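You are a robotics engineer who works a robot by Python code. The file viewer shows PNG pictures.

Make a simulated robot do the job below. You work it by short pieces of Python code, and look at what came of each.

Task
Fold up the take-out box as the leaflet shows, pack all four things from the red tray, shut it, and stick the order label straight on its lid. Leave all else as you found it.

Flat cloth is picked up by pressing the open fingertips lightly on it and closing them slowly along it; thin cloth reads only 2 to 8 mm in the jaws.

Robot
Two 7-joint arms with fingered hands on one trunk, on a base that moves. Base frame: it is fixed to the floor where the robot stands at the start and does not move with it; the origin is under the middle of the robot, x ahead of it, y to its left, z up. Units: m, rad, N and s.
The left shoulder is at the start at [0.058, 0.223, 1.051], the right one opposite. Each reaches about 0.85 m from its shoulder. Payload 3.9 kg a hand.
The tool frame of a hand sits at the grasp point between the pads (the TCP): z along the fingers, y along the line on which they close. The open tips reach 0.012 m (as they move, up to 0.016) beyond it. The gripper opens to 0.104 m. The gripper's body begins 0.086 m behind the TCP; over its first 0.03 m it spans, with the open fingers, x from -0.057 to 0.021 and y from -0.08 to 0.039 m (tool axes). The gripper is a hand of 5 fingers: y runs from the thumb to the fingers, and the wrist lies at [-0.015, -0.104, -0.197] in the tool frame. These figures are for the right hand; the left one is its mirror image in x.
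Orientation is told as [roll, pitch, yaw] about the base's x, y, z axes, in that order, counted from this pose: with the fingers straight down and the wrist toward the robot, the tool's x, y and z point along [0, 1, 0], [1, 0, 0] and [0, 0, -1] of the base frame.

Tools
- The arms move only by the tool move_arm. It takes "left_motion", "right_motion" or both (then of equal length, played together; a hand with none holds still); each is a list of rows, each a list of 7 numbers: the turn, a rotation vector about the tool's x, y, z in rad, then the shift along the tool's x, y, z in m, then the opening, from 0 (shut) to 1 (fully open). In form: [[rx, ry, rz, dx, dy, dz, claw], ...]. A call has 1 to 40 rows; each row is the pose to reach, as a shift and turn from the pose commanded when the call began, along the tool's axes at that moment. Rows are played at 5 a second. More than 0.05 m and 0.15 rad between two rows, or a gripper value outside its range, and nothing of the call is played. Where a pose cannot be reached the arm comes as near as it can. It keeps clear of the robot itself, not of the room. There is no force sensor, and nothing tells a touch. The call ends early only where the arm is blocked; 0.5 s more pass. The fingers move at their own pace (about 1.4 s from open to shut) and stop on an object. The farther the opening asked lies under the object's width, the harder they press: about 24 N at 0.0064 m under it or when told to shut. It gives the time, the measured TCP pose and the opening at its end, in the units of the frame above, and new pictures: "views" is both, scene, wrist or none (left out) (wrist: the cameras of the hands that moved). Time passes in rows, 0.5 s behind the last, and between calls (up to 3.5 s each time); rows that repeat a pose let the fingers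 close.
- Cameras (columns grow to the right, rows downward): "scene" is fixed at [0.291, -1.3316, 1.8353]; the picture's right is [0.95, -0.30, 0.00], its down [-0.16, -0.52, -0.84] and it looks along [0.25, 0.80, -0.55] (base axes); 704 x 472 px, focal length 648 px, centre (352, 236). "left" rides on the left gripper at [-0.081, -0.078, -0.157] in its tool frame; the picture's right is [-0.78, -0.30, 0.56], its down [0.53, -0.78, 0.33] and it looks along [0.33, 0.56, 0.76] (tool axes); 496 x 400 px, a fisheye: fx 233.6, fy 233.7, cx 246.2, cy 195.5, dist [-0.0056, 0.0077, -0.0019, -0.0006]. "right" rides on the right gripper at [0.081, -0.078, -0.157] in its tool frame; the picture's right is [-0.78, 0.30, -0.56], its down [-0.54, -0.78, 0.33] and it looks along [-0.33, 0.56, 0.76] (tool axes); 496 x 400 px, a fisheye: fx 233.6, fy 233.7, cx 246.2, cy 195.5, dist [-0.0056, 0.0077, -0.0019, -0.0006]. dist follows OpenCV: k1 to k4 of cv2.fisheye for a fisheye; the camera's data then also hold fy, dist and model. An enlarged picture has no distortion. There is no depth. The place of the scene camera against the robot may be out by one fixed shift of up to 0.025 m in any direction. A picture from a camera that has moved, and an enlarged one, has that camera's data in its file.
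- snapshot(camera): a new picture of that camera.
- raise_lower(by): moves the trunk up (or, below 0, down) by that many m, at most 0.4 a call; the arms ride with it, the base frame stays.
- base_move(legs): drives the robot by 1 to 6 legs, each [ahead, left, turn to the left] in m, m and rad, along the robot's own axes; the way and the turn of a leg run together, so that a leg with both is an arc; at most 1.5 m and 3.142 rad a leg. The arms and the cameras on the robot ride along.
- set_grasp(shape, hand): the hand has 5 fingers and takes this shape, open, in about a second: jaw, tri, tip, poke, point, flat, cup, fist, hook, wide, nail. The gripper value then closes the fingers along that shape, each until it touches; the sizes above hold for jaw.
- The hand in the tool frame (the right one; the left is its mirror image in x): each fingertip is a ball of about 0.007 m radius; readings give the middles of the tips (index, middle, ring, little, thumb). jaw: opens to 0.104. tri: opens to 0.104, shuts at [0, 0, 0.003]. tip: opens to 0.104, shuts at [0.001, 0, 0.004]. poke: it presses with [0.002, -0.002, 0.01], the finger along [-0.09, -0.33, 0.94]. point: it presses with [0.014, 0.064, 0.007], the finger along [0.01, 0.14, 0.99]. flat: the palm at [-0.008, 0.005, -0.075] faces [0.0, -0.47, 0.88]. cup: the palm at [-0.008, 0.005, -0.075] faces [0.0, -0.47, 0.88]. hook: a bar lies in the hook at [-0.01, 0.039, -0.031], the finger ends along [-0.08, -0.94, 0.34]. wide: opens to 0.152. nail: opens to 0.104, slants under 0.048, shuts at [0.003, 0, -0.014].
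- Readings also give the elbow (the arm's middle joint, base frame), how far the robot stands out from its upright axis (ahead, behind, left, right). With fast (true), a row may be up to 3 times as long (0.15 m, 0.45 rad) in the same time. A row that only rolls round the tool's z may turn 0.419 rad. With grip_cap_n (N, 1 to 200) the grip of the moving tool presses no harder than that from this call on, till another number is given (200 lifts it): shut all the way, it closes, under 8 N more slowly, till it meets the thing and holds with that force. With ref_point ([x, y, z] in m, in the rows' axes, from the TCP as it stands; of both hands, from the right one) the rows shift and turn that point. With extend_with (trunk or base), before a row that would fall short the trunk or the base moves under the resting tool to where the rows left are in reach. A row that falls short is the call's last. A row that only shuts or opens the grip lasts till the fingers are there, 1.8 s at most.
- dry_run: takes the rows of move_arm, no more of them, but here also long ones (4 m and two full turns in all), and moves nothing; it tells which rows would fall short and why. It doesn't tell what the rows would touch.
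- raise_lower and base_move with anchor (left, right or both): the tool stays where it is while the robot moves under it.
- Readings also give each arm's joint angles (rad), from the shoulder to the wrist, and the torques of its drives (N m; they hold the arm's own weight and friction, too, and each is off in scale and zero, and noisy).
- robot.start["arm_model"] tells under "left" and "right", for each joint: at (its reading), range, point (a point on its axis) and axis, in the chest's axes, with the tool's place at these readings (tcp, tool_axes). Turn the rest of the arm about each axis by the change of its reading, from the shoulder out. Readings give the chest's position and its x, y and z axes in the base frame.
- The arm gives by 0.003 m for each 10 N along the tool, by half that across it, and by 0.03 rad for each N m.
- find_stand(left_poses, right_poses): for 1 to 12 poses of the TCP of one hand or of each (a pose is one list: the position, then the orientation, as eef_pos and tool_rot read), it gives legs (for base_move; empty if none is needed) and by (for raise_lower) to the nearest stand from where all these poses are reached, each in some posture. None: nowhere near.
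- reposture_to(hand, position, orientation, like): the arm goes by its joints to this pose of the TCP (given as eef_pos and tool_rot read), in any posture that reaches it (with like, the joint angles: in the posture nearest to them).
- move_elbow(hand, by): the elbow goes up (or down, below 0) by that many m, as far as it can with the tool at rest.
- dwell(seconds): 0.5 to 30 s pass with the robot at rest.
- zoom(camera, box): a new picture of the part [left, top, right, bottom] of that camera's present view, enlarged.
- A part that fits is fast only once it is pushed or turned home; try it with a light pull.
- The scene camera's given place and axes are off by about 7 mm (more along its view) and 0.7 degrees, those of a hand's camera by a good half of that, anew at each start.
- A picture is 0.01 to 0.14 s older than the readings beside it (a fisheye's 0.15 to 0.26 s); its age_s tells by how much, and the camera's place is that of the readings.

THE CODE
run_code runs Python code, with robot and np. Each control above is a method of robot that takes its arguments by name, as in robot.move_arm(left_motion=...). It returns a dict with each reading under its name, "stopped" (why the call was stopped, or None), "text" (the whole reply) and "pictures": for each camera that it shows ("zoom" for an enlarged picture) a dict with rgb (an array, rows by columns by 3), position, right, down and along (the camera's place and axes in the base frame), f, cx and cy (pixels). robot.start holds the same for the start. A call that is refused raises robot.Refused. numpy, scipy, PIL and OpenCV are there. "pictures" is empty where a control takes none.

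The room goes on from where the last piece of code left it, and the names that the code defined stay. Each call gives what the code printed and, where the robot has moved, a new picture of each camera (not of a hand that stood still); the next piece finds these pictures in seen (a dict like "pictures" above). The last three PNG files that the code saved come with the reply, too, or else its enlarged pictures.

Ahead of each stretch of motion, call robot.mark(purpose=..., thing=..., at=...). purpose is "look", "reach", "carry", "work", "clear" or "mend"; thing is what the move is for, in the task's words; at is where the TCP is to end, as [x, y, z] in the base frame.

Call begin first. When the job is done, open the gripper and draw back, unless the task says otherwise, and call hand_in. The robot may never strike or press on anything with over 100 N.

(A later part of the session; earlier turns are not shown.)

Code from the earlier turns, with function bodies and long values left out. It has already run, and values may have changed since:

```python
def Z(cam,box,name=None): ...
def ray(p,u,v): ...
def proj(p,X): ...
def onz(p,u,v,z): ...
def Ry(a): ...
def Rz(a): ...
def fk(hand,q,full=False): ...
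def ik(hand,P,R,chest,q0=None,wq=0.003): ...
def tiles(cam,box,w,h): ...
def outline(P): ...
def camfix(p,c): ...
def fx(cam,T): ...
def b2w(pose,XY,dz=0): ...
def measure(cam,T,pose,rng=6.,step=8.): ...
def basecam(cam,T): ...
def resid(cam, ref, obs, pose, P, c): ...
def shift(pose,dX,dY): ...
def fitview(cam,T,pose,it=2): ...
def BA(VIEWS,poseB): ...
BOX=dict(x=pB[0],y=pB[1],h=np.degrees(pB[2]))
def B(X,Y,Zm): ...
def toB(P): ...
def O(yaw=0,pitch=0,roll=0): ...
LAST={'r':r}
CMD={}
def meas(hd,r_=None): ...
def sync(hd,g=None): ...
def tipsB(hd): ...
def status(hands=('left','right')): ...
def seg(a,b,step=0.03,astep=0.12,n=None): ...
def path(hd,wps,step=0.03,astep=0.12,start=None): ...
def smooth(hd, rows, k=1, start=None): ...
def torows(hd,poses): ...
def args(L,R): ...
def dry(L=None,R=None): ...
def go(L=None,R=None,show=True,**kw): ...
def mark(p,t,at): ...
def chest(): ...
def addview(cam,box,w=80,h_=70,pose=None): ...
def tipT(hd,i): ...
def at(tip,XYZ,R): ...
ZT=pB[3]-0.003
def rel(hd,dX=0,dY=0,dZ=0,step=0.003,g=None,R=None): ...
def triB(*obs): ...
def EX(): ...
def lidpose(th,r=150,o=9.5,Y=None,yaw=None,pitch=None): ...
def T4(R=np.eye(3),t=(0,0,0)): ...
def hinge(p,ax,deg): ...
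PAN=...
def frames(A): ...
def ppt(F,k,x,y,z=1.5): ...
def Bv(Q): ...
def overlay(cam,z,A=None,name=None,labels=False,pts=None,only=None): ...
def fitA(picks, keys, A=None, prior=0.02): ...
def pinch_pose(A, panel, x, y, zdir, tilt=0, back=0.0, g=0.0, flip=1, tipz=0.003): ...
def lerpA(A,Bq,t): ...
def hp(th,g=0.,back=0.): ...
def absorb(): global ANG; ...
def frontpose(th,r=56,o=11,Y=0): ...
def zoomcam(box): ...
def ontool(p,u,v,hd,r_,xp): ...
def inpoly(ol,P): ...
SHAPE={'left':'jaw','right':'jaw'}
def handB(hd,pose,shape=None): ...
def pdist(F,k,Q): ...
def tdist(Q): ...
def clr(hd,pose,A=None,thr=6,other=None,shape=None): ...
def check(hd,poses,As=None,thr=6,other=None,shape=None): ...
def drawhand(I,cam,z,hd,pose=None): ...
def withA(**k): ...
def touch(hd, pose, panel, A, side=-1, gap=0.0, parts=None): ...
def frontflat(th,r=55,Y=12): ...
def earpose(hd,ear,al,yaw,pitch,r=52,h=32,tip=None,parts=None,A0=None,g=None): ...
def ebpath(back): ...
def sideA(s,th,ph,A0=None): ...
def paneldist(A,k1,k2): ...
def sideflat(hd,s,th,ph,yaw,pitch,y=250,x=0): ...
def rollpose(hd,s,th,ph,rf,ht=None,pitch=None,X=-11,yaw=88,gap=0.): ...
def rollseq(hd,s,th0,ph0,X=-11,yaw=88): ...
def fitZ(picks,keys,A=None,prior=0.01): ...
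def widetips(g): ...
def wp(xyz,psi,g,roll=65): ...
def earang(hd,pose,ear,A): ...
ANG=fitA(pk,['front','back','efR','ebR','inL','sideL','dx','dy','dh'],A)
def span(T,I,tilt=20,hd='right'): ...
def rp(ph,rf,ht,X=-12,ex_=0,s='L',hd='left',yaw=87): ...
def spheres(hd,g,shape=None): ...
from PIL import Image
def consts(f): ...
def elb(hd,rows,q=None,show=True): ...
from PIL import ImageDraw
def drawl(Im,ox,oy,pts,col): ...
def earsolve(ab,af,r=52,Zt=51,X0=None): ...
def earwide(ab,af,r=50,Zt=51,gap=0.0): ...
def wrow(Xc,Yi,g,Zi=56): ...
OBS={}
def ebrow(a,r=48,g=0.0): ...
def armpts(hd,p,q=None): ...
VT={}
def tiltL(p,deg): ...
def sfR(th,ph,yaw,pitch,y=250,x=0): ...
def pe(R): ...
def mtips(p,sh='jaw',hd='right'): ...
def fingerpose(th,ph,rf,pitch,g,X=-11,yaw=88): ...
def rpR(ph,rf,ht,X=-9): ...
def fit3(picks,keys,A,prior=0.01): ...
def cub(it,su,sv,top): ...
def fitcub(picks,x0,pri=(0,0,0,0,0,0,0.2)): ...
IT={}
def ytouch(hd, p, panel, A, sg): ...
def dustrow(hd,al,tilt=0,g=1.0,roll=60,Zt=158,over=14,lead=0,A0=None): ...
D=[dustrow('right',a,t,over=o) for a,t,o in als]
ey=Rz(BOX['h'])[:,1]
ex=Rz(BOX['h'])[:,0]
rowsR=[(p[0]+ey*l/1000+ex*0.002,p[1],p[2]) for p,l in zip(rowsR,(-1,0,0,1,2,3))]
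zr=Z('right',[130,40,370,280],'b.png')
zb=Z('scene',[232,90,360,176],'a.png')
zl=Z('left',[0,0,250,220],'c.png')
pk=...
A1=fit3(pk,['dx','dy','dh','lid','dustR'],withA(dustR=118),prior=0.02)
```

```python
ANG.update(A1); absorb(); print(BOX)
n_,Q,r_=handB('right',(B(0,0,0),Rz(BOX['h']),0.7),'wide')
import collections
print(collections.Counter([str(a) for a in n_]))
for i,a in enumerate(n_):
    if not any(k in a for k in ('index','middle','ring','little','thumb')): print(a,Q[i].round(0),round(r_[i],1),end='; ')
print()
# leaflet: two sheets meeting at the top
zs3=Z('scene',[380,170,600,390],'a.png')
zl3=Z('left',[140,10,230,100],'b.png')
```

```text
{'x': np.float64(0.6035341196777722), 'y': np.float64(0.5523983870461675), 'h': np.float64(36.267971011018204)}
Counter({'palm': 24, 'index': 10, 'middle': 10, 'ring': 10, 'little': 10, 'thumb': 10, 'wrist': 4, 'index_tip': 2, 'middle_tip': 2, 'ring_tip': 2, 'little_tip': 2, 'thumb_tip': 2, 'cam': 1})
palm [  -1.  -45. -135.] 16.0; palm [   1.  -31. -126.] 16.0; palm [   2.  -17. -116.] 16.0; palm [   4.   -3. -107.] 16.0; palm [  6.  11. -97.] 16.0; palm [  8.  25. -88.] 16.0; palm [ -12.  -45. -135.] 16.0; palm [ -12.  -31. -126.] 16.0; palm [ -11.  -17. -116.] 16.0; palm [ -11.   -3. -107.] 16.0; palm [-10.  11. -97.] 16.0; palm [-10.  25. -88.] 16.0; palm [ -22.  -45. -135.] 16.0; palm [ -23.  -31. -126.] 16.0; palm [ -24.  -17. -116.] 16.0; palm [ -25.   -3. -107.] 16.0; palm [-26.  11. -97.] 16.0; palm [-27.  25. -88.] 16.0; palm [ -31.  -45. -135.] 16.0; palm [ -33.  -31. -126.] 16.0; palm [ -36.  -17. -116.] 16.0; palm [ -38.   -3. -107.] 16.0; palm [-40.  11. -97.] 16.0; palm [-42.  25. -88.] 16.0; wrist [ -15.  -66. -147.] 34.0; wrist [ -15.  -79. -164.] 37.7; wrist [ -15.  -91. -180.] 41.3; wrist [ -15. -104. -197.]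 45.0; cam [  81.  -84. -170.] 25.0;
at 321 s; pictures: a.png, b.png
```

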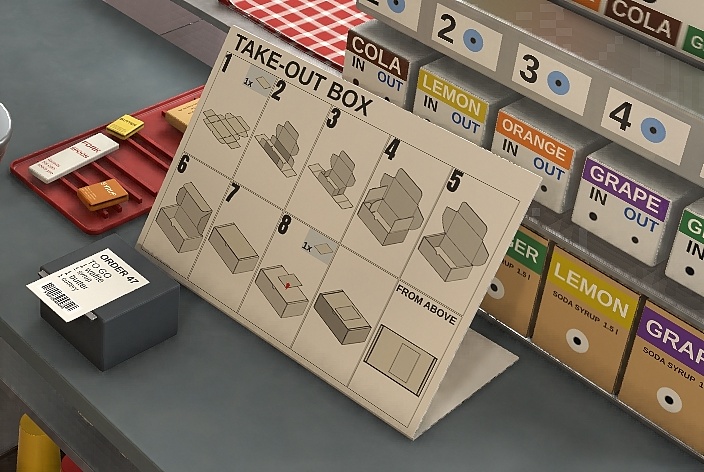

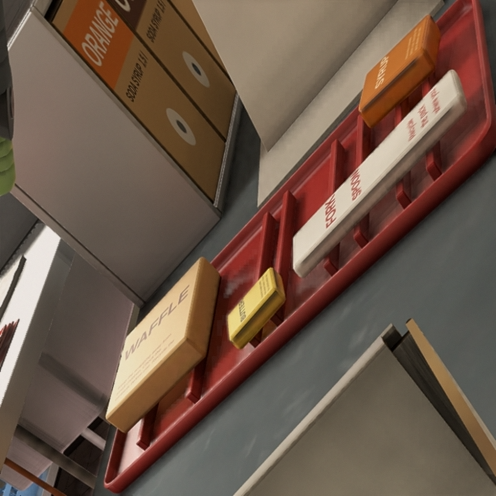

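```python
p=fx('left',zl3); ps=fx('scene',zs3)
for n,(u,v) in [('rack front-left',(219,217)),('rack back-left',(142,305)),('leaf base back-left',(258,207))]:
    W=onz(p,u,v,ZT); OBS[n]=W; print(n,W.round(3),toB(W).round(0))
LB=[onz(ps,135,246,ZT),onz(ps,415,438,ZT)]; print([x.round(3) for x in LB])
LT=np.array([0.929,0.0,ZT+0.265])
d=ray(ps,231,25); 
t_=(ZT+0.265-ps['position'][2])/d[2]; LT=ps['position']+t_*d; print(LT.round(3),toB(LT).round(0))
LEAF=[LB[0],LB[1],LB[1]+LT-LB[0],LT]
VT['l_tray3']=zl3
IT['waffle']=fitcub([('r_waf',186,101,-1,1,1),('r_waf',198,343,-1,-1,1),('r_waf',314,340,1,-1,1),('r_waf',167,102,-1,1,0),('r_waf',174,330,-1,-1,0),('s_tray',497,104,-1,1,1),('s_tray',498,133,-1,1,0),('l_tray3',201,255,-1,-1,1),('l_tray3',188,333,-1,1,1),('l_tray3',105,418,1,1,1),('l_tray3',125,432,1,1,0),('l_tray3',207,352,-1,1,0),('l_tray3',221,274,-1,-1,0)],[993,171,19,100,100,28,13],(0,0,0,0,0,0,0))
for k in IT: print(k,toB([IT[k][0],IT[k][1],ZT]).round(0),round(IT[k][2]-BOX['h'],1))
I=Image.fromarray(zl3['rgb']).resize((992,992),Image.BICUBIC); dd=ImageDraw.Draw(I)
for k,it in IT.items():
    for top in (1,0):
        q=[tuple(2*proj(p,cub(it,a,b_,top))+1) for a,b_ in [(-1,1),(1,1),(1,-1),(-1,-1),(-1,1)]]; dd.line(q,fill=(0,255,0) if top else (0,128,255))
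I.save('b.png')
```

```text
rack front-left [ 1.062 -0.034  0.79 ] [  22. -744.    0.]
rack back-left [1.171 0.01  0.79 ] [ 137. -772.    0.]
leaf base back-left [0.983 0.007 0.79 ] [ -17. -664.    0.]
[array([ 0.799, -0.041,  0.79 ]), array([ 0.967, -0.435,  0.79 ])]
[0.929 0.005 1.055] [ -61. -633.  265.]
[ 0.991  0.171 18.843 99.11  97.451 28.722 13.938] BOX [  87. -537.    0.] res [3.4 2.9 2.6 1.8 0.8 1.4 2.5 3.5 1.8 1.4 0.8 1.  1.7]
fork [-100. -433.    0.] -12.2
syrup [-149. -513.    0.] -26.8
butter [   5. -443.    0.] -5.0
waffle [  87. -537.    0.] -17.4
at 321 s; pictures: b.png
```

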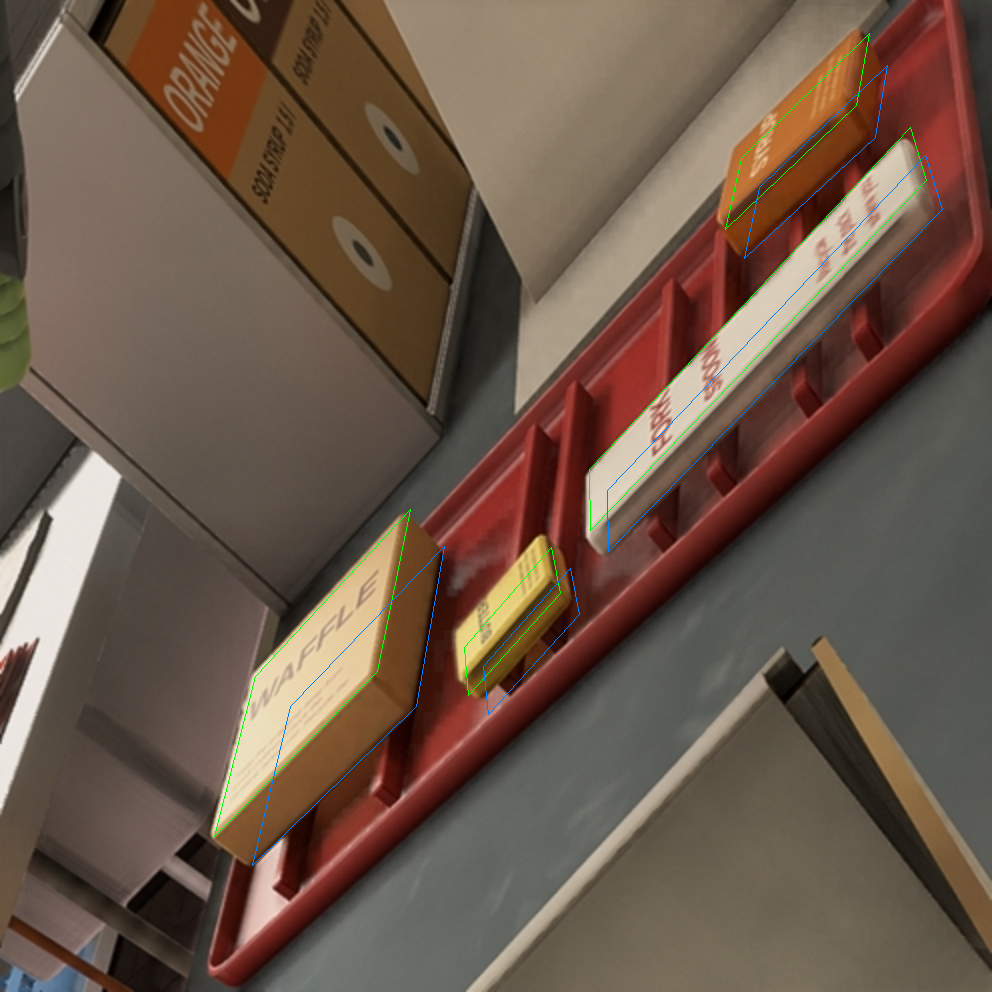

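```python
def leafdist(W):
    a,b,c,d=LEAF; u=b-a; v=d-a; M=np.stack([u,v],1)
    st=np.linalg.lstsq(M,(W-a).T,rcond=None)[0].T.clip(0,1)
    return np.linalg.norm(W-(a+st@M.T),axis=1)*1000
def envclr(hd,p,shape=None,q=None):
    n,Q,r_=handB(hd,p,shape); d=leafdist(Bv(Q))-r_; i=d.argmin()
    q,el,wr,e,m=armpts(hd,p,q)
    fa=Bv(np.array([wr+(el-wr)*t for t in np.linspace(0,1,12)])); df=(leafdist(fa)-50).min()
    lab=(np.linalg.norm(fa-np.array([0.68,-0.17,0.86]),axis=1)*1000-50-70).min()
    return dict(leaf=(str(n[i]),round(d[i])),forearm=round(df),label=round(lab),elbow=el.tolist(),err=e,margin=m),q
wb=toB([IT['waffle'][0],IT['waffle'][1],ZT]); yw=IT['waffle'][2]-BOX['h']
for roll in (0,-12,-20,-28):
    R=O(yw,0,roll); p=(at(np.array([0,0,0.003]),(wb[0],wb[1],21),R),R,0.78)
    print(roll,envclr('right',p,'wide')[0]); 
    rows=path('right',[(B(10,-230,160),CMD['right'][1],1.0,0.05),(p[0]+[0,0,0.1],R,0.78,0.05),(p[0],R,0.78,0.05)],astep=0.15)
    t=robot.dry_run(**args(None,rows))['text']; print(len(rows),t[:400])
```

```text
0 {'leaf': ('wrist', 80), 'forearm': 74, 'label': 158, 'elbow': [-298.0, -405.0, 224.0], 'err': 0.7, 'margin': 0.25}
17 every row is in reach
right fingertips at the last pose, as now bent (base frame): [[1.043, 0.192, 0.811], [1.051, 0.176, 0.81], [1.057, 0.162, 0.813], [1.059, 0.146, 0.833], [0.935, 0.149, 0.812]]
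-12 {'leaf': ('wrist', 121), 'forearm': 113, 'label': 157, 'elbow': [-298.0, -401.0, 215.0], 'err': 0.3, 'margin': 0.38}
16 every row is in reach
right fingertips at the last pose, as now bent (base frame): [[1.043, 0.192, 0.81], [1.051, 0.176, 0.812], [1.056, 0.163, 0.819], [1.057, 0.151, 0.842], [0.935, 0.149, 0.812]]
-20 {'leaf': ('wrist', 148), 'forearm': 136, 'label': 164, 'elbow': [-294.0, -393.0, 213.0], 'err': 0.3, 'margin': 0.4}
16 every row is in reach
right fingertips at the last pose, as now bent (base frame): [[1.043, 0.192, 0.809], [1.051, 0.177, 0.814], [1.056, 0.164, 0.822], [1.056, 0.155, 0.847], [0.935, 0.149, 0.812]]
-28 {'leaf': ('wrist', 175), 'forearm': 159, 'label': 175, 'elbow': [-288.0, -381.0, 211.0], 'err': 0.3, 'margin': 0.4}
16 every row is in reach
right fingertips at the last pose, as now bent (base frame): [[1.044, 0.191, 0.808], [1.05, 0.177, 0.815], [1.056, 0.165, 0.826], [1.054, 0.16, 0.851], [0.935, 0.149, 0.812]]
at 321 s; pictures: scene
```

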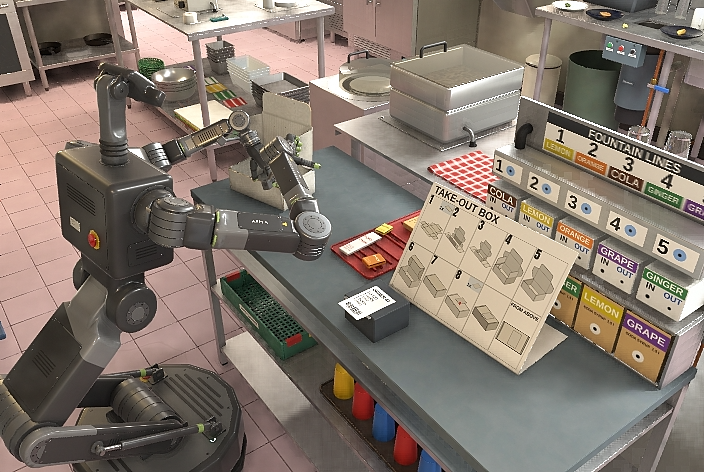

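```python
Ad=withA(dustR=82)
for roll in (-10,-14,-18):
  for Yc in (-20,0,15):
    R=O(90,0,roll); p=(at(np.array([0,0,0.003]),(2,Yc,10.5),R),R,0.76)
    print(roll,Yc,clr('right',p,Ad,thr=22,shape='wide'),armpts('right',p)[1:])
```

```text
-10 -20 {'floor': 'index_tip 2, middle_tip 4, thumb_tip 4', 'efR': 'thumb_tip 20', 'ebR': 'thumb_tip 20', 'dustR': 'wrist -10', 'sideR': 'thumb_tip 21', 'inR': 'thumb_tip 14, thumb 21', 'table': 'index_tip 5, middle_tip 7, thumb_tip 7'} (array([-275., -273.,  150.]), array([ -18., -124.,  210.]), 0.1, 0.41)
-10 0 {'floor': 'index_tip 2, middle_tip 4, thumb_tip 4', 'dustR': 'wrist -7', 'table': 'index_tip 5, middle_tip 7, thumb_tip 7'} (array([-273., -258.,  153.]), array([ -18., -104.,  210.]), 0.2, 0.36)
-10 15 {'floor': 'index_tip 2, middle_tip 4, thumb_tip 4', 'inL': 'ring_tip 20, index_tip 20, middle_tip 21', 'dustR': 'wrist 0', 'table': 'index_tip 5, middle_tip 7, thumb_tip 7'} (array([-272., -245.,  155.]), array([-18., -90., 210.]), 0.2, 0.32)
-14 -20 {'floor': 'index_tip 1, thumb_tip 4, middle_tip 4', 'efR': 'thumb_tip 20', 'ebR': 'thumb_tip 20', 'dustR': 'wrist 3', 'sideR': 'thumb_tip 21', 'inR': 'thumb_tip 14, thumb 21', 'table': 'index_tip 4, thumb_tip 7, middle_tip 7'} (array([-279., -287.,  143.]), array([ -32., -124.,  208.]), 0.1, 0.45)
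-14 0 {'floor': 'index_tip 1, thumb_tip 4, middle_tip 4', 'dustR': 'wrist 6', 'table': 'index_tip 4, thumb_tip 7, middle_tip 7'} (array([-277., -272.,  146.]), array([ -32., -104.,  208.]), 0.1, 0.4)
-14 15 {'floor': 'index_tip 1, thumb_tip 4, middle_tip 4', 'inL': 'ring_tip 20, index_tip 20, middle_tip 21', 'dustR': 'wrist 11', 'table': 'index_tip 4, thumb_tip 7, middle_tip 7'} (array([-275., -260.,  148.]), array([-32., -89., 208.]), 0.1, 0.37)
-18 -20 {'floor': 'index_tip 1, thumb_tip 4, middle_tip 5', 'efR': 'thumb_tip 20', 'ebR': 'thumb_tip 20', 'dustR': 'wrist 15', 'sideR': 'thumb_tip 21', 'inR': 'thumb_tip 14, thumb 21', 'table': 'index_tip 4, thumb_tip 7, middle_tip 8'} (array([-283., -300.,  138.]), array([ -46., -124.,  206.]), 0.1, 0.49)
-18 0 {'floor': 'index_tip 1, thumb_tip 4, middle_tip 5', 'dustR': 'wrist 19', 'table': 'index_tip 4, thumb_tip 7, middle_tip 8'} (array([-280., -285.,  140.]), array([ -46., -104.,  206.]), 0.1, 0.45)
-18 15 {'floor': 'index_tip 1, thumb_tip 4, middle_tip 5', 'inL': 'ring_tip 20, index_tip 20, middle_tip 21', 'table': 'index_tip 4, thumb_tip 7, middle_tip 8'} (array([-278., -273.,  142.]), array([-46., -89., 206.]), 0.1, 0.41)
at 321 s; pictures: none, as the robot has not moved
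```

```python
P0,R0_,_=CMD['right']; ey=Rz(BOX['h'])[:,1]; ex=Rz(BOX['h'])[:,0]
pk_=(P0+ey*0.006+ex*0.001,R0_,1.0)
rowsR=[pk_,pk_]+path('right',[(P0-ey*0.025,R0_,1.0,0.016),(P0-ey*0.065-ex*0.005,R0_,1.0,0.022)],start=pk_)
go(None,rowsR); status(['left'])
zr=Z('right',[130,40,370,280],'b.png')
zb=Z('scene',[232,90,360,176],'a.png')
zl=Z('left',[0,0,250,220],'c.png')
```

```text
t 322.3 stopped None
right tcp [   1.5 -219.3  159.2] err [-1.  -2.7  0.7] rot err [ 0.3 -0.1  0.1] w 0.1029 q [ 1.38  0.77 -1.08  1.92  0.78 -0.86 -0.58]
   index [  16.9 -164.3  152.4] middle [  27.7 -164.4  166.7] thumb [ -14.  -276.2  158.5] tq [14.42, 1.7, 7.55, 0.53, -0.66, 0.84, 0.16]
t 322.3 stopped None
left tcp [-9.6 22.2 15. ] err [ 0.9 -0.2  5. ] rot err [ 0.  -0.5 -0.2] w 0.0611 q [ 1.22  0.44 -0.74  1.26  1.42 -1.51 -0.89]
   index [-16.3 -15.2  11.4] middle [  0.5 -16.4  11.2] thumb [-8.9 61.6 11.1] tq [11.13, -0.45, 2.12, 2.67, 0.59, 0.11, 0.05]
at 322 s; pictures: scene, right, b.png, a.png, c.png
```

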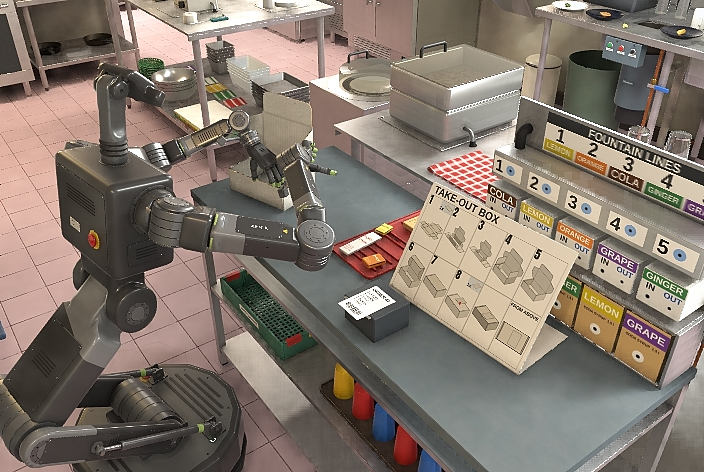

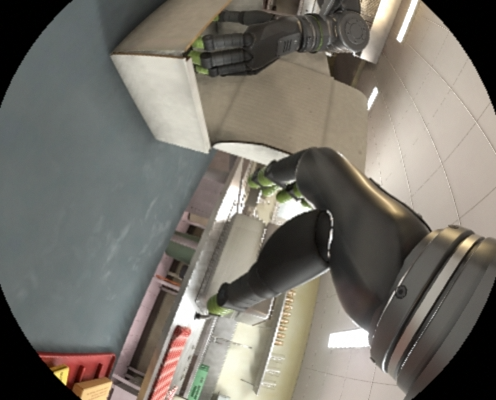

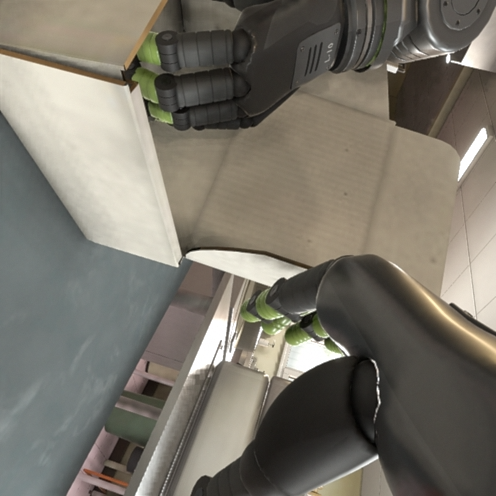

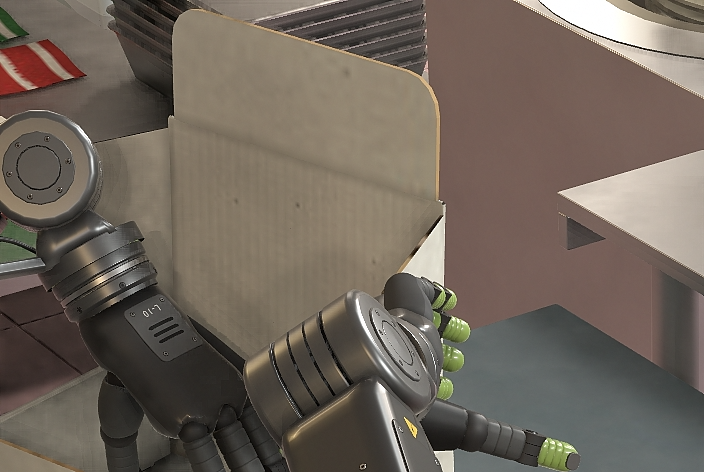

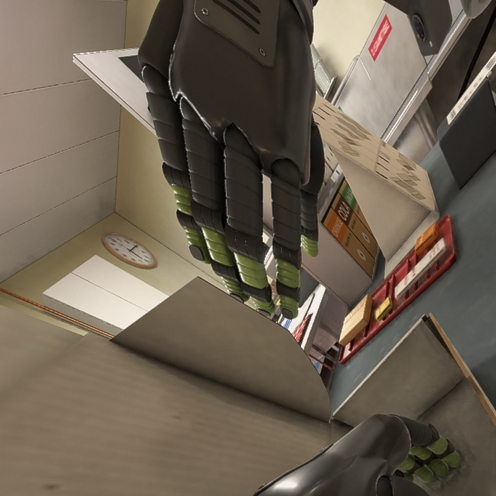

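```python
pk=[('scene',zb,169,117,'lid',298,106.5,3),('scene',zb,444,202,'lid',298,-106.5,1.5),('right',zr,122,71,'front',-152.3,-115,0),('right',zr,178,266,'sideR',75.4,-196.5,0),('right',zr,88,240,'floor',74.3,-117,0),('right',zr,265,252,'dustR',216.5,-176.2,0),
('left',zl,197,277,'dustR',266.8,-176.2,1.5),('left',zl,291,330,'dustR',216.5,-176.2,1.5),('left',zl,113,342,'dustR',290.9,-106.5,1.5),('left',zl,429,313,'front',-152.3,-115,1.5),('left',zl,329,420,'back',152.7,-115,1.5)]
A1=fit3(pk,['dx','dy','dh','lid','dustR'],withA(dustR=78),prior=0.02)
overlay('left',zl,A1,'c.png',only=['dustR','lid']); overlay('right',zr,A1,'b.png',only=['dustR','lid','sideR']); overlay('scene',zb,A1,'a.png',only=['dustR','lid','dustL'])
```

```text
{'dx': 1.2, 'dy': -1.7, 'dh': 0.0, 'lid': -2.6, 'dustR': 81.3} res [0.2 0.1 1.5 1.5 2.1 0.7 1.7 1.3 0.3 1.3 4.1]
at 322 s; pictures: c.png, b.png, a.png
```

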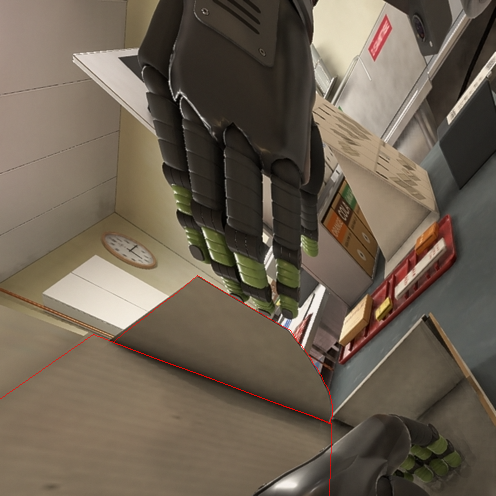

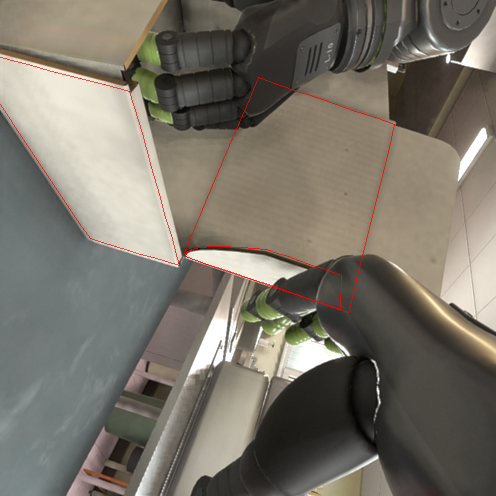

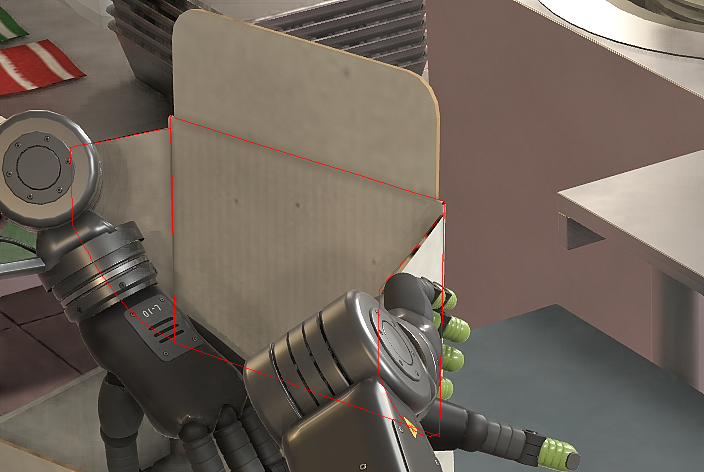

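```python
ANG.update(A1); absorb(); print(BOX)
alsL=[(15,7,28),(24,3,28),(34,-2,28),(45,-8,26),(58,-12,23),(72,-15,21),(86,-15,20),(98,-15,20),(110,-15,20),(122,-15,20)]
DL=[dustrow('left',a,t,over=o) for a,t,o in alsL]
for (p,A),a in list(zip(DL,alsL))[::3]: print(a,toB(p[0]).round(0),armpts('left',p)[1:])
pL=DL[0][0]; b=toB(pL[0])
wL=[(B(-12,24,45),O(-90,0,0),0.6,0.02),(B(-18,35,105),O(-90,0,4),0.6,0.035),(B(-25,130,140),O(-92,0,25),0.8,0.045),(B(20,b[1]+25,156),O(-95,0,52),1.0,0.045),(B(b[0],b[1]+22,158),pL[1],1.0,0.035)]
rowsL=smooth('left',path('left',wL,astep=0.13))
wb=toB([IT['waffle'][0],IT['waffle'][1],ZT]); yw=IT['waffle'][2]-BOX['h']
Rw=O(yw,0,-20)
hov=at(np.array([0,0,0.003]),(wb[0],wb[1]+15,85),Rw)
wR=[(B(30,-370,150),O(32,0,-42),1.0,0.045),(hov+np.array([0,0,0.025])+Rz(BOX['h'])@np.array([-0.015,0.03,0]),O(yw+8,0,-23),1.0,0.045),(hov,Rw,1.0,0.03)]
rowsR=smooth('right',path('right',wR,astep=0.14))
n=max(len(rowsL),len(rowsR)); print(len(rowsL),len(rowsR))
rowsL+=[rowsL[-1]]*(n-len(rowsL)); rowsR+=[rowsR[-1]]*(n-len(rowsR))
check('left',rowsL,thr=10,other=rowsR); check('right',rowsR,thr=10,other=rowsL)
q=None
for p in rowsR[::3]+[rowsR[-1]]:
    o,q=envclr('right',p,q=q); print(o)
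t=dry(rowsL,rowsR)
```

```text
{'x': np.float64(0.6055038249728842), 'y': np.float64(0.5517808460049866), 'h': np.float64(36.30316373809574)}
(15, 7, 28) [ 94. 240. 158.] (array([-315.,  409.,  119.]), array([-56., 364., 270.]), 0.1, 0.87)
(45, -8, 26) [ 45. 227. 158.] (array([-356.,  442.,  118.]), array([-131.,  308.,  270.]), 0.1, 0.64)
(86, -15, 20) [ 12. 182. 158.] (array([-345.,  421.,   98.]), array([-173.,  241.,  270.]), 0.1, 0.43)
(122, -15, 20) [ 15. 146. 158.] (array([-323.,  400.,   96.]), array([-170.,  205.,  270.]), 0.1, 0.43)
14 14
{'leaf': ('wrist', 321), 'forearm': 220, 'label': 60, 'elbow': [-377.0, -487.0, 184.0], 'err': 0.0, 'margin': 0.63}
{'leaf': ('thumb_tip', 263), 'forearm': 217, 'label': 67, 'elbow': [-371.0, -484.0, 192.0], 'err': 0.0, 'margin': 0.77}
{'leaf': ('thumb_tip', 215), 'forearm': 207, 'label': 81, 'elbow': [-356.0, -473.0, 200.0], 'err': 0.0, 'margin': 0.72}
{'leaf': ('thumb_tip', 192), 'forearm': 187, 'label': 104, 'elbow': [-336.0, -452.0, 207.0], 'err': 0.0, 'margin': 0.68}
{'leaf': ('wrist', 167), 'forearm': 159, 'label': 149, 'elbow': [-306.0, -416.0, 226.0], 'err': 0.1, 'margin': 0.71}
{'leaf': ('wrist', 158), 'forearm': 152, 'label': 170, 'elbow': [-295.0, -398.0, 234.0], 'err': 0.0, 'margin': 0.52}
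every row is in reach
left fingertips at the last pose, as now bent (base frame): [[0.546, 0.785, 0.944], [0.553, 0.789, 0.958], [0.558, 0.79, 0.975], [0.556, 0.787, 0.993], [0.51, 0.853, 0.949]]
right fingertips at the last pose, as now bent (base frame): [[1.035, 0.204, 0.873], [1.043, 0.189, 0.878], [1.047, 0.176, 0.886], [1.047, 0.167, 0.91], [0.926, 0.161, 0.876]]
at 322 s; pictures: scene
```

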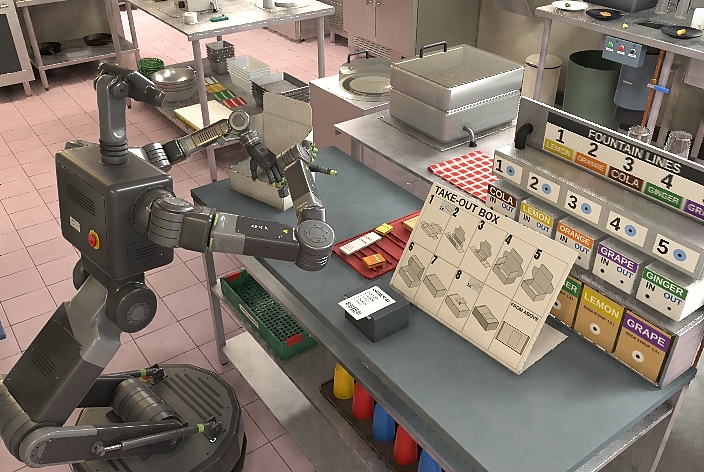

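```python
mark('reach','waffle',B(wb[0],wb[1],20))
go(rowsL,rowsR)
r=robot.set_grasp(shape='wide',hand='right'); LAST['r']=r; SHAPE['right']='wide'
VT['r_h1']=Z('right',[150,130,350,350],'a.png')
VT['r_h2']=Z('right',[50,200,260,400],'b.png')
zb=Z('scene',[215,90,375,230],'c.png')
```

```text
t 326.3 stopped None
left tcp [ 92.  260.4 161.6] err [-1.5 -1.9  3.6] rot err [ 0.1 -0.2 -0.4] w 0.1019 q [ 0.98  0.88 -0.25  1.45  1.59 -1.12 -1.84]
   index [ 83.7 202.8 155.2] middle [ 93.4 200.2 169.2] thumb [101.7 318.5 161.3] tq [10.39, 6.25, 3.47, 3.17, 0.91, 0.73, 0.14]
right tcp [  84.2 -520.7   88.3] err [-1.5 -1.   0.4] rot err [-0.1 -0.1 -0.4] w 0.1029 q [ 1.59  0.42 -0.92  0.6   0.54 -1.21  0.17]
   index [ 140.2 -532.9   83.8] middle [ 137.9 -550.2   88.1] thumb [  27.7 -503.6   86.8] tq [20.2, 1.98, 3.03, 3.78, -0.61, 0.69, 0.1]
at 327 s; pictures: scene, right, left, a.png, b.png, c.png
```

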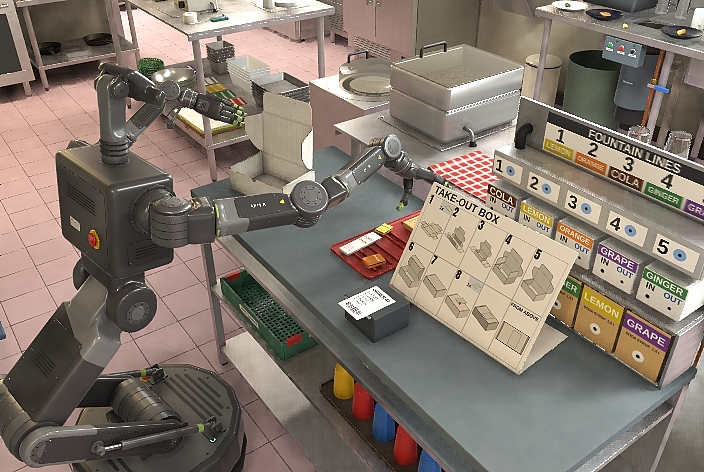

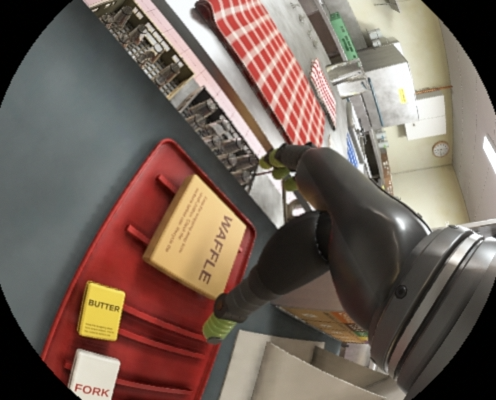

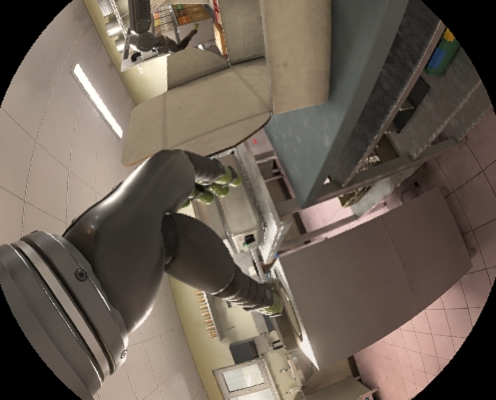

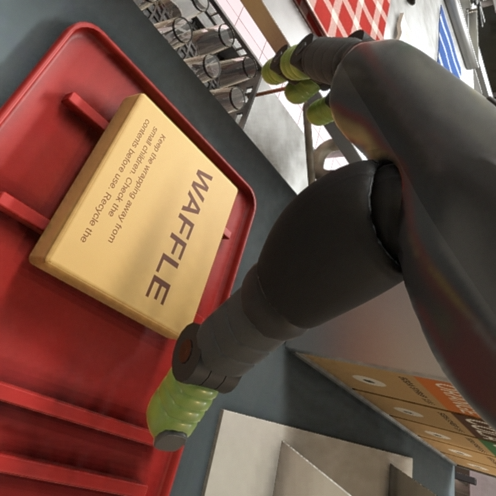

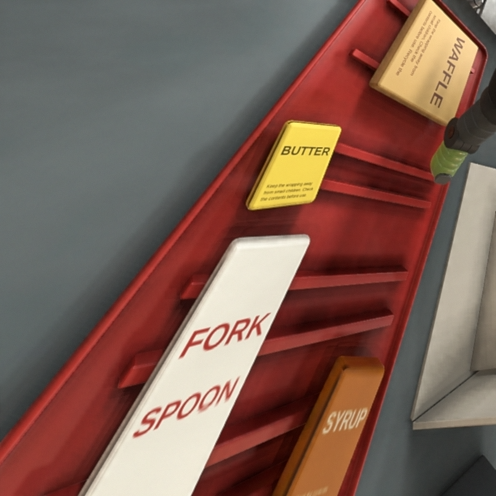

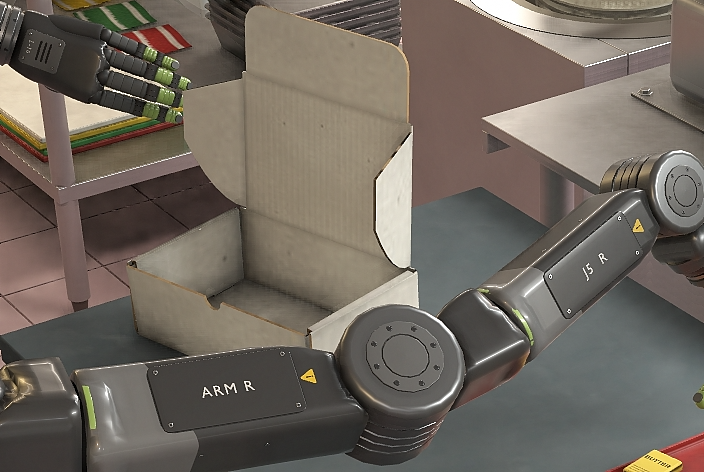

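```python
w0=IT['waffle'].copy(); x0=w0.copy(); x0[:2]*=1000
pkw=[('r_h1',142,92,1,1,1),('r_h1',240,191,1,-1,1),('r_h1',176,343,-1,-1,1),('r_h1',41,263,-1,1,1),('r_h1',27,259,-1,1,0),('r_h1',126,97,1,1,0)]
a=fitcub(pkw,x0,(0,0,0,0,0,1,1))
b=fitcub(pkw+[('l_tray3',201,255,-1,-1,1),('l_tray3',188,333,-1,1,1),('l_tray3',105,418,1,1,1),('l_tray3',125,432,1,1,0),('l_tray3',207,352,-1,1,0),('l_tray3',221,274,-1,-1,0),('s_tray',497,104,-1,1,1),('s_tray',498,133,-1,1,0)],x0,(0,0,0,0,0,0,0))
p=fx('right',VT['r_h1'])
for n,(u,v) in [('far rim a',(165,95)),('far rim b',(225,165)),('far-left corner',(88,25))]:
    W=onz(p,u,v,ZT+0.014); d=W[:2]-b[:2]; h=np.radians(b[2]); print(n,(1000*np.array([d@[np.cos(h),np.sin(h)],d@[-np.sin(h),np.cos(h)]])).round(0))
```

```text
[ 0.989  0.171 17.674 98.433 95.79  28.423 14.258] BOX [  84. -534.    0.] res [0.7 2.8 2.7 0.8 1.5 0.4]
[ 0.99   0.172 18.73  98.602 95.212 29.579 14.359] BOX [  85. -534.    0.] res [1.4 3.5 5.3 2.2 0.6 0.7 2.4 1.  1.6 0.9 0.4 0.7 1.6 2.9]
far rim a [70. 26.]
far rim b [ 67. -45.]
far-left corner [65. 87.]
at 327 s; pictures: none, as the robot has not moved
```

```python
IT['waffle']=np.array([0.9895,0.171,18.3,98.5,95.5,29,14.3]); it=IT['waffle']
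Rw=O(it[2]-BOX['h'],0,-20)
Wc=np.array([it[0],it[1],ZT+0.0222])
u=np.array([np.cos(np.radians(it[2])),np.sin(np.radians(it[2])),0])
Pg=Wc-Rw@np.array([0.0,0,0.002])+Rz(BOX['h'])@np.array([0.001,0.001,0])-u*0.001
rowsR=path('right',[(Pg+np.array([0,0,0.03])+Rz(BOX['h'])@np.array([0.001,0.005,0]),Rw,0.76,0.02),(Pg,Rw,0.73,0.011)])
rowsR=[(p[0],p[1],g) for p,g in zip(rowsR,[0.8,0.76,0.745,0.73,0.73,0.73])]; print(len(rowsR))
mark('reach','waffle',Pg)
go(None,rowsR)
VT['r_g']=Z('right',[150,110,350,340],'a.png')
```

```text
5
t 328.8 stopped None
right tcp [  82.6 -534.    22.7] err [-1.7 -1.8 -1.4] rot err [-0.2  0.1  0.3] w 0.1079 q [ 1.51  0.41 -0.91  0.52  0.52 -1.07  0.17]
   index [ 137.7 -546.9   19. ] middle [ 134.  -561.6   23.6] thumb [  31.3 -518.4   21.1] tq [19.97, 2.43, 3.08, 3.25, -0.57, 0.69, 0.08]
at 329 s; pictures: scene, right, a.png
```

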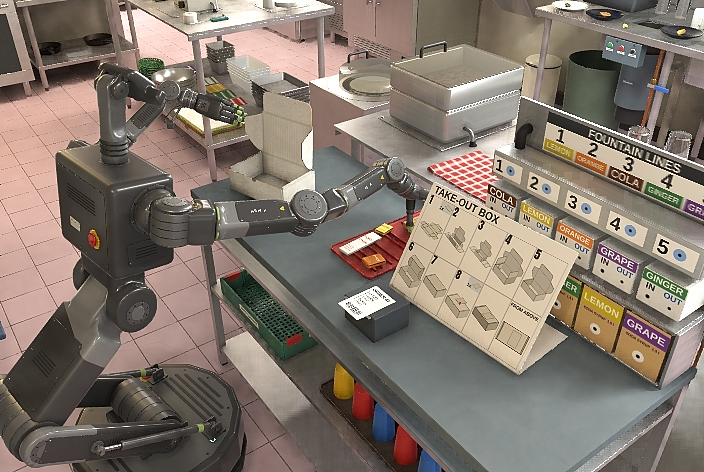

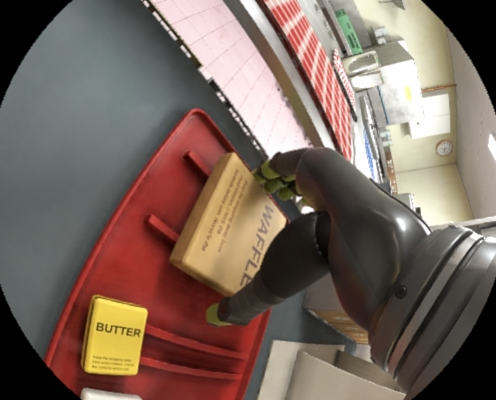

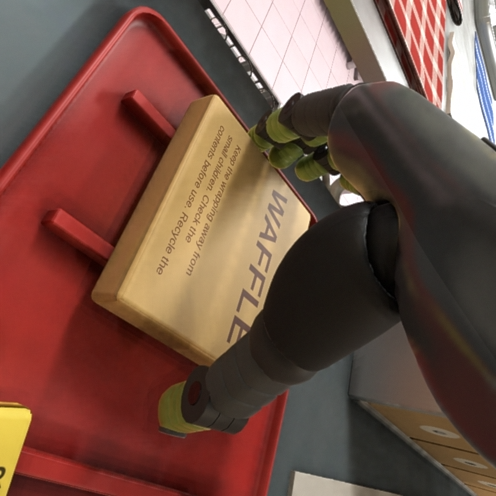

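```python
print(LAST['r']['right_fingertips'])
P0,R0_,_=CMD['right']
go(None,[(P0-u*0.0,R0_,0.5)],grip_cap_n=9)
print(LAST['r']['right_fingertips'])
VT['r_g']=Z('right',[150,110,350,340],'a.png')
```

```text
[[0.0055, 0.0565, 0.0018], [-0.0103, 0.0574, 0.0027], [-0.0275, 0.0637, -0.0022], [-0.0423, 0.0589, -0.0202], [-0.0002, -0.0536, 0.0018]]
t 329.9 stopped None
right tcp [  82.5 -535.1   24.3] err [-1.8 -2.8  0.2] rot err [-0.   0.1  0.3] w 0.0959 q [ 1.51  0.41 -0.91  0.52  0.52 -1.08  0.17]
   index [ 138.8 -548.2   19.5] middle [ 130.  -562.8   23.9] thumb [  26.5 -517.8   22.7] tq [18.65, 1.82, 2.89, 2.24, -0.33, 0.29, -0.08]
[[0.0059, 0.0576, 0.0029], [-0.0111, 0.0537, 0.0044], [-0.0272, 0.0511, 0.0], [-0.0429, 0.0503, -0.0155], [0.0, -0.0586, 0.0017]]
at 330 s; pictures: scene, right, a.png
```

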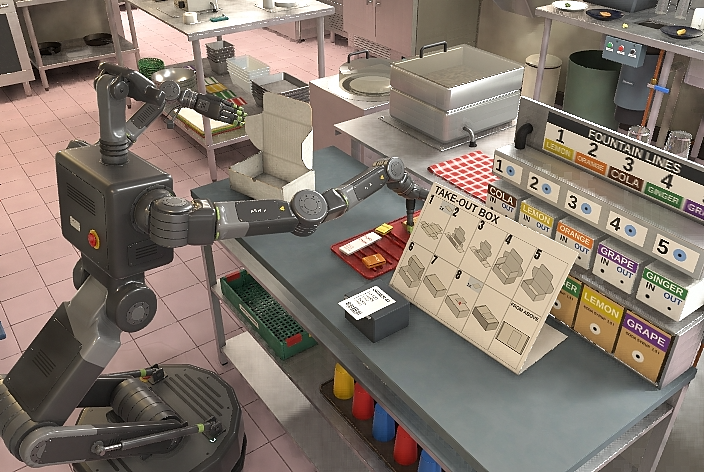

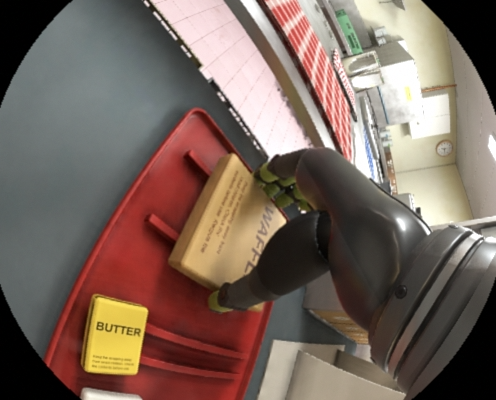

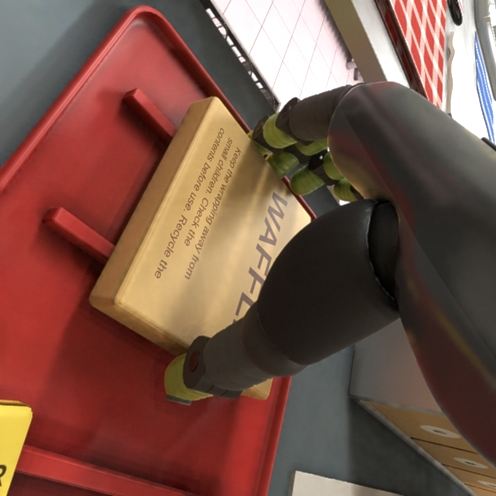

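```python
Pm,Rm_=meas('right')
def inhand(it,P,R):
    pts=np.array([cub(it,a,b_,t) for t in (0,1) for a,b_ in [(-1,1),(1,1),(1,-1),(-1,-1)]])
    return (pts-P)@R
HELD=inhand(IT['waffle'],Pm,Rm_); print((HELD.mean(0)*1000).round(1))
def heldclr(p,A,held=None):
    held=HELD if held is None else held
    c=held; e=[(0,1),(1,2),(2,3),(3,0),(4,5),(5,6),(6,7),(7,4)]
    pts=np.concatenate([np.linspace(c[i],c[j],8) for i,j in e]); Qb=np.array([toB(p[0]+p[1]@x) for x in pts]); F=frames(A)
    d={k:round(float(pdist(F,k,Qb).min())) for k in PAN}
    return {k:v for k,v in d.items() if v<15}
Rb=O(90,0,-20); g=0.5
cW=HELD.mean(0)
P0,R0_,_=CMD['right']
wps=[(P0+np.array([0,0,0.035]),R0_,g,0.018),(at(cW,(45,-440,105),O(5,0,-20)),O(5,0,-20),g,0.045),(at(cW,(-55,-250,135),O(52,0,-20)),O(52,0,-20),g,0.048),(at(cW,(-62,-120,128),O(84,0,-20)),O(84,0,-20),g,0.045),(at(cW,(-45,-40,118),Rb),Rb,g,0.035),(at(cW,(-2,-28,108),Rb),Rb,g,0.025)]
rowsR=smooth('right',path('right',wps,astep=0.14)); print(len(rowsR))
for i,p in enumerate(rowsR):
    a=clr('right',p,ANG,thr=15); h=heldclr(p,ANG)
    if a or h: print(i,toB(p[0]).round(0),a,h)
t=dry(None,rowsR)
```

```text
[2.1 1.2 2. ]
20
every row is in reach
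right fingertips at the last pose, as now bent (base frame): [[0.584, 0.569, 0.896], [0.6, 0.576, 0.901], [0.613, 0.581, 0.91], [0.621, 0.586, 0.931], [0.657, 0.479, 0.899]]
at 330 s; pictures: scene
```

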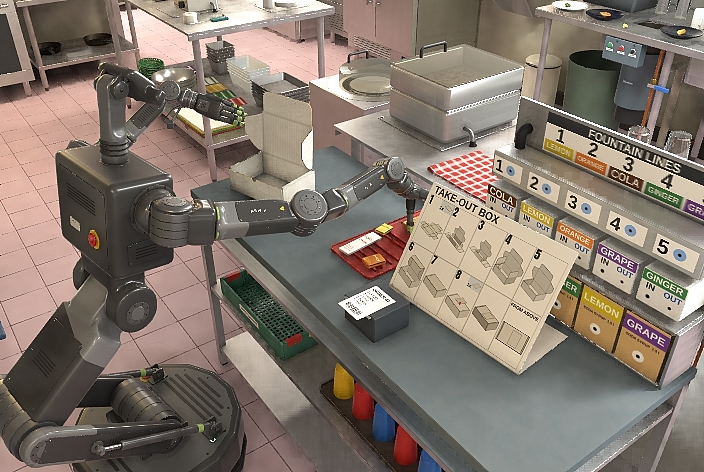

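```python
pk=[('scene',zb,128,265,'front',-152.3,115,0),('scene',zb,137,331,'front',-74.3,115,0),('scene',zb,308,337,'front',-152.3,-115,0),('scene',zb,243,72,'lid',298,106.5,3),('scene',zb,412,126,'lid',298,-106.5,1.5),('scene',zb,183,90,'dustL',266.8,176.2,1.5),('scene',zb,375,178,'dustR',266.8,-176.2,1.5)]
A1=fit3(pk,['dx','dy','dh','lid','dustR','dustL'],ANG,prior=0.05)
assert abs(A1['dx'])<6 and abs(A1['dy'])<6
mark('carry','waffle',B(2,-30,12))
go(None,rowsR)
zr=Z('right',[100,60,380,380],'a.png')
zb=Z('scene',[215,90,375,230],'c.png')
```

```text
{'dx': 2.0, 'dy': 0.8, 'dh': -0.0, 'lid': -2.1, 'dustR': 79.0, 'dustL': 14.5} res [1.2 5.1 2.5 0.5 2.4 0.  0.6]
t 334.9 stopped None
right tcp [ -0.7 -30.6 110.2] err [ 0.  -1.5 -0.4] rot err [ 0.2  0.1 -0.1] w 0.0979 q [ 1.47  0.14 -0.95  1.23  1.34 -1.32 -0.9 ]
   index [ -5.1  25.6 105.3] middle [ 11.4  21.9 110.3] thumb [ -0.6 -89.5 107.8] tq [17.93, 0.36, 6.3, 2.89, 0.29, 0.93, 0.09]
at 335 s; pictures: scene, right, a.png, c.png
```

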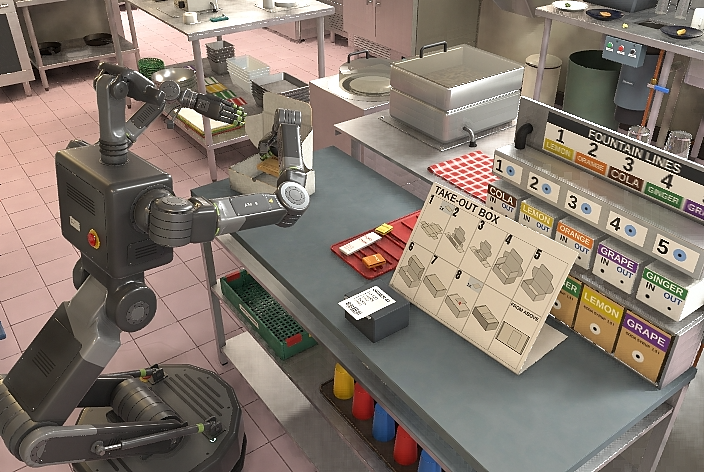

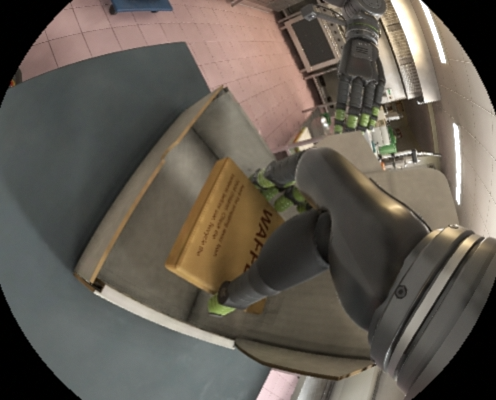

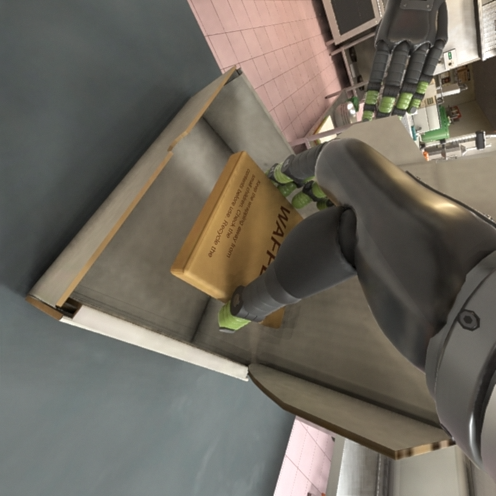

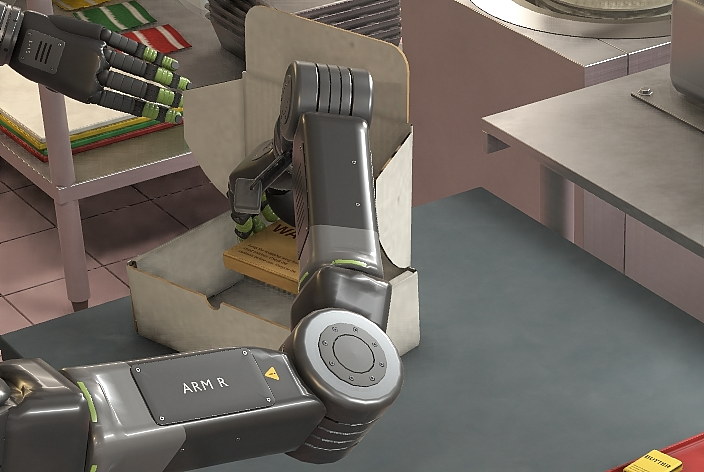

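```python
pk=[('scene',zb,128,265,'front',-152.3,115,0),('scene',zb,308,337,'front',-152.3,-115,0),('scene',zb,243,72,'lid',298,106.5,3),('scene',zb,412,126,'lid',298,-106.5,1.5),('scene',zb,183,90,'dustL',266.8,176.2,1.5),('scene',zb,420,342,'floor',74.3,-117,0),
('right',zr,236,65,'front',-152.3,115,0),('right',zr,57,305,'front',-152.3,-115,0),('right',zr,26,297,'floor',-74.3,-117,0),('right',zr,247,380,'sideR',75.4,-196.5,0),('right',zr,397,459,'dustR',266.8,-176.2,0),('right',zr,168,153,'front',-152.3,-10.6,0)][:-1]
A1=fit3(pk,['dx','dy','dh','front','back','lid','dustR','dustL'],ANG,prior=0.05); ANG.update(A1); absorb()
Rb=O(90,-1,-20)
Pd=at(cW,(2,-28,13),Rb)
rowsR=path('right',[(at(cW,(1,-28,45),Rb),Rb,0.5,0.025),(at(cW,(2,-28,22),Rb),Rb,0.5,0.013),(Pd,Rb,0.5,0.005)])
for i,p in enumerate(rowsR):
    a=clr('right',(p[0],p[1],0.66),ANG,thr=15); h=heldclr(p,ANG)
    if a or h: print(i,toB(p[0]).round(0),a,h)
go(None,rowsR)
zr=Z('right',[100,20,380,340],'a.png')
```

```text
{'dx': 0.5, 'dy': 0.7, 'dh': -0.4, 'front': 87.2, 'back': 90.1, 'lid': -6.1, 'dustR': 80.0, 'dustL': 14.0} res [0.8 3.  0.1 1.6 0.  3.6 2.9 2.3 0.8 0.5 0.1]
0 [  0. -30.  90.] {'rimR': 'thumb_tip 13', 'inR': 'thumb_tip 13'} {}
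1 [  1. -29.  69.] {'inR': 'thumb_tip 12'} {}
2 [  2. -29.  48.] {'inR': 'thumb_tip 13'} {}
3 [  3. -29.  36.] {'inR': 'thumb_tip 13'} {}
4 [  3. -29.  25.] {'floor': 'index_tip 9, thumb_tip 10, middle_tip 14', 'inR': 'thumb_tip 13', 'table': 'index_tip 12, thumb_tip 13'} {'floor': 11}
5 [  3. -29.  20.] {'floor': 'index_tip 5, thumb_tip 6, middle_tip 10', 'inR': 'thumb_tip 13', 'table': 'index_tip 8, thumb_tip 9, middle_tip 13'} {'floor': 6}
6 [  3. -29.  16.] {'floor': 'index_tip 0, thumb_tip 1, middle_tip 5', 'dustR': 'wrist 15', 'inR': 'thumb_tip 13', 'table': 'index_tip 3, thumb_tip 4, middle_tip 8'} {'floor': 2}
t 336.8 stopped None
right tcp [  1.3 -31.5  17.9] err [-2.  -2.3  2.3] rot err [-0.2 -0.3 -0.1] w 0.1014 q [ 1.32  0.16 -1.    1.22  1.29 -1.17 -0.98]
   index [-2.5 25.8 13.7] middle [13.4 21.  18.5] thumb [  2.9 -91.3  15.5] tq [16.08, -0.58, 5.33, 2.06, 0.19, 0.44, -0.01]
at 337 s; pictures: scene, right, a.png
```

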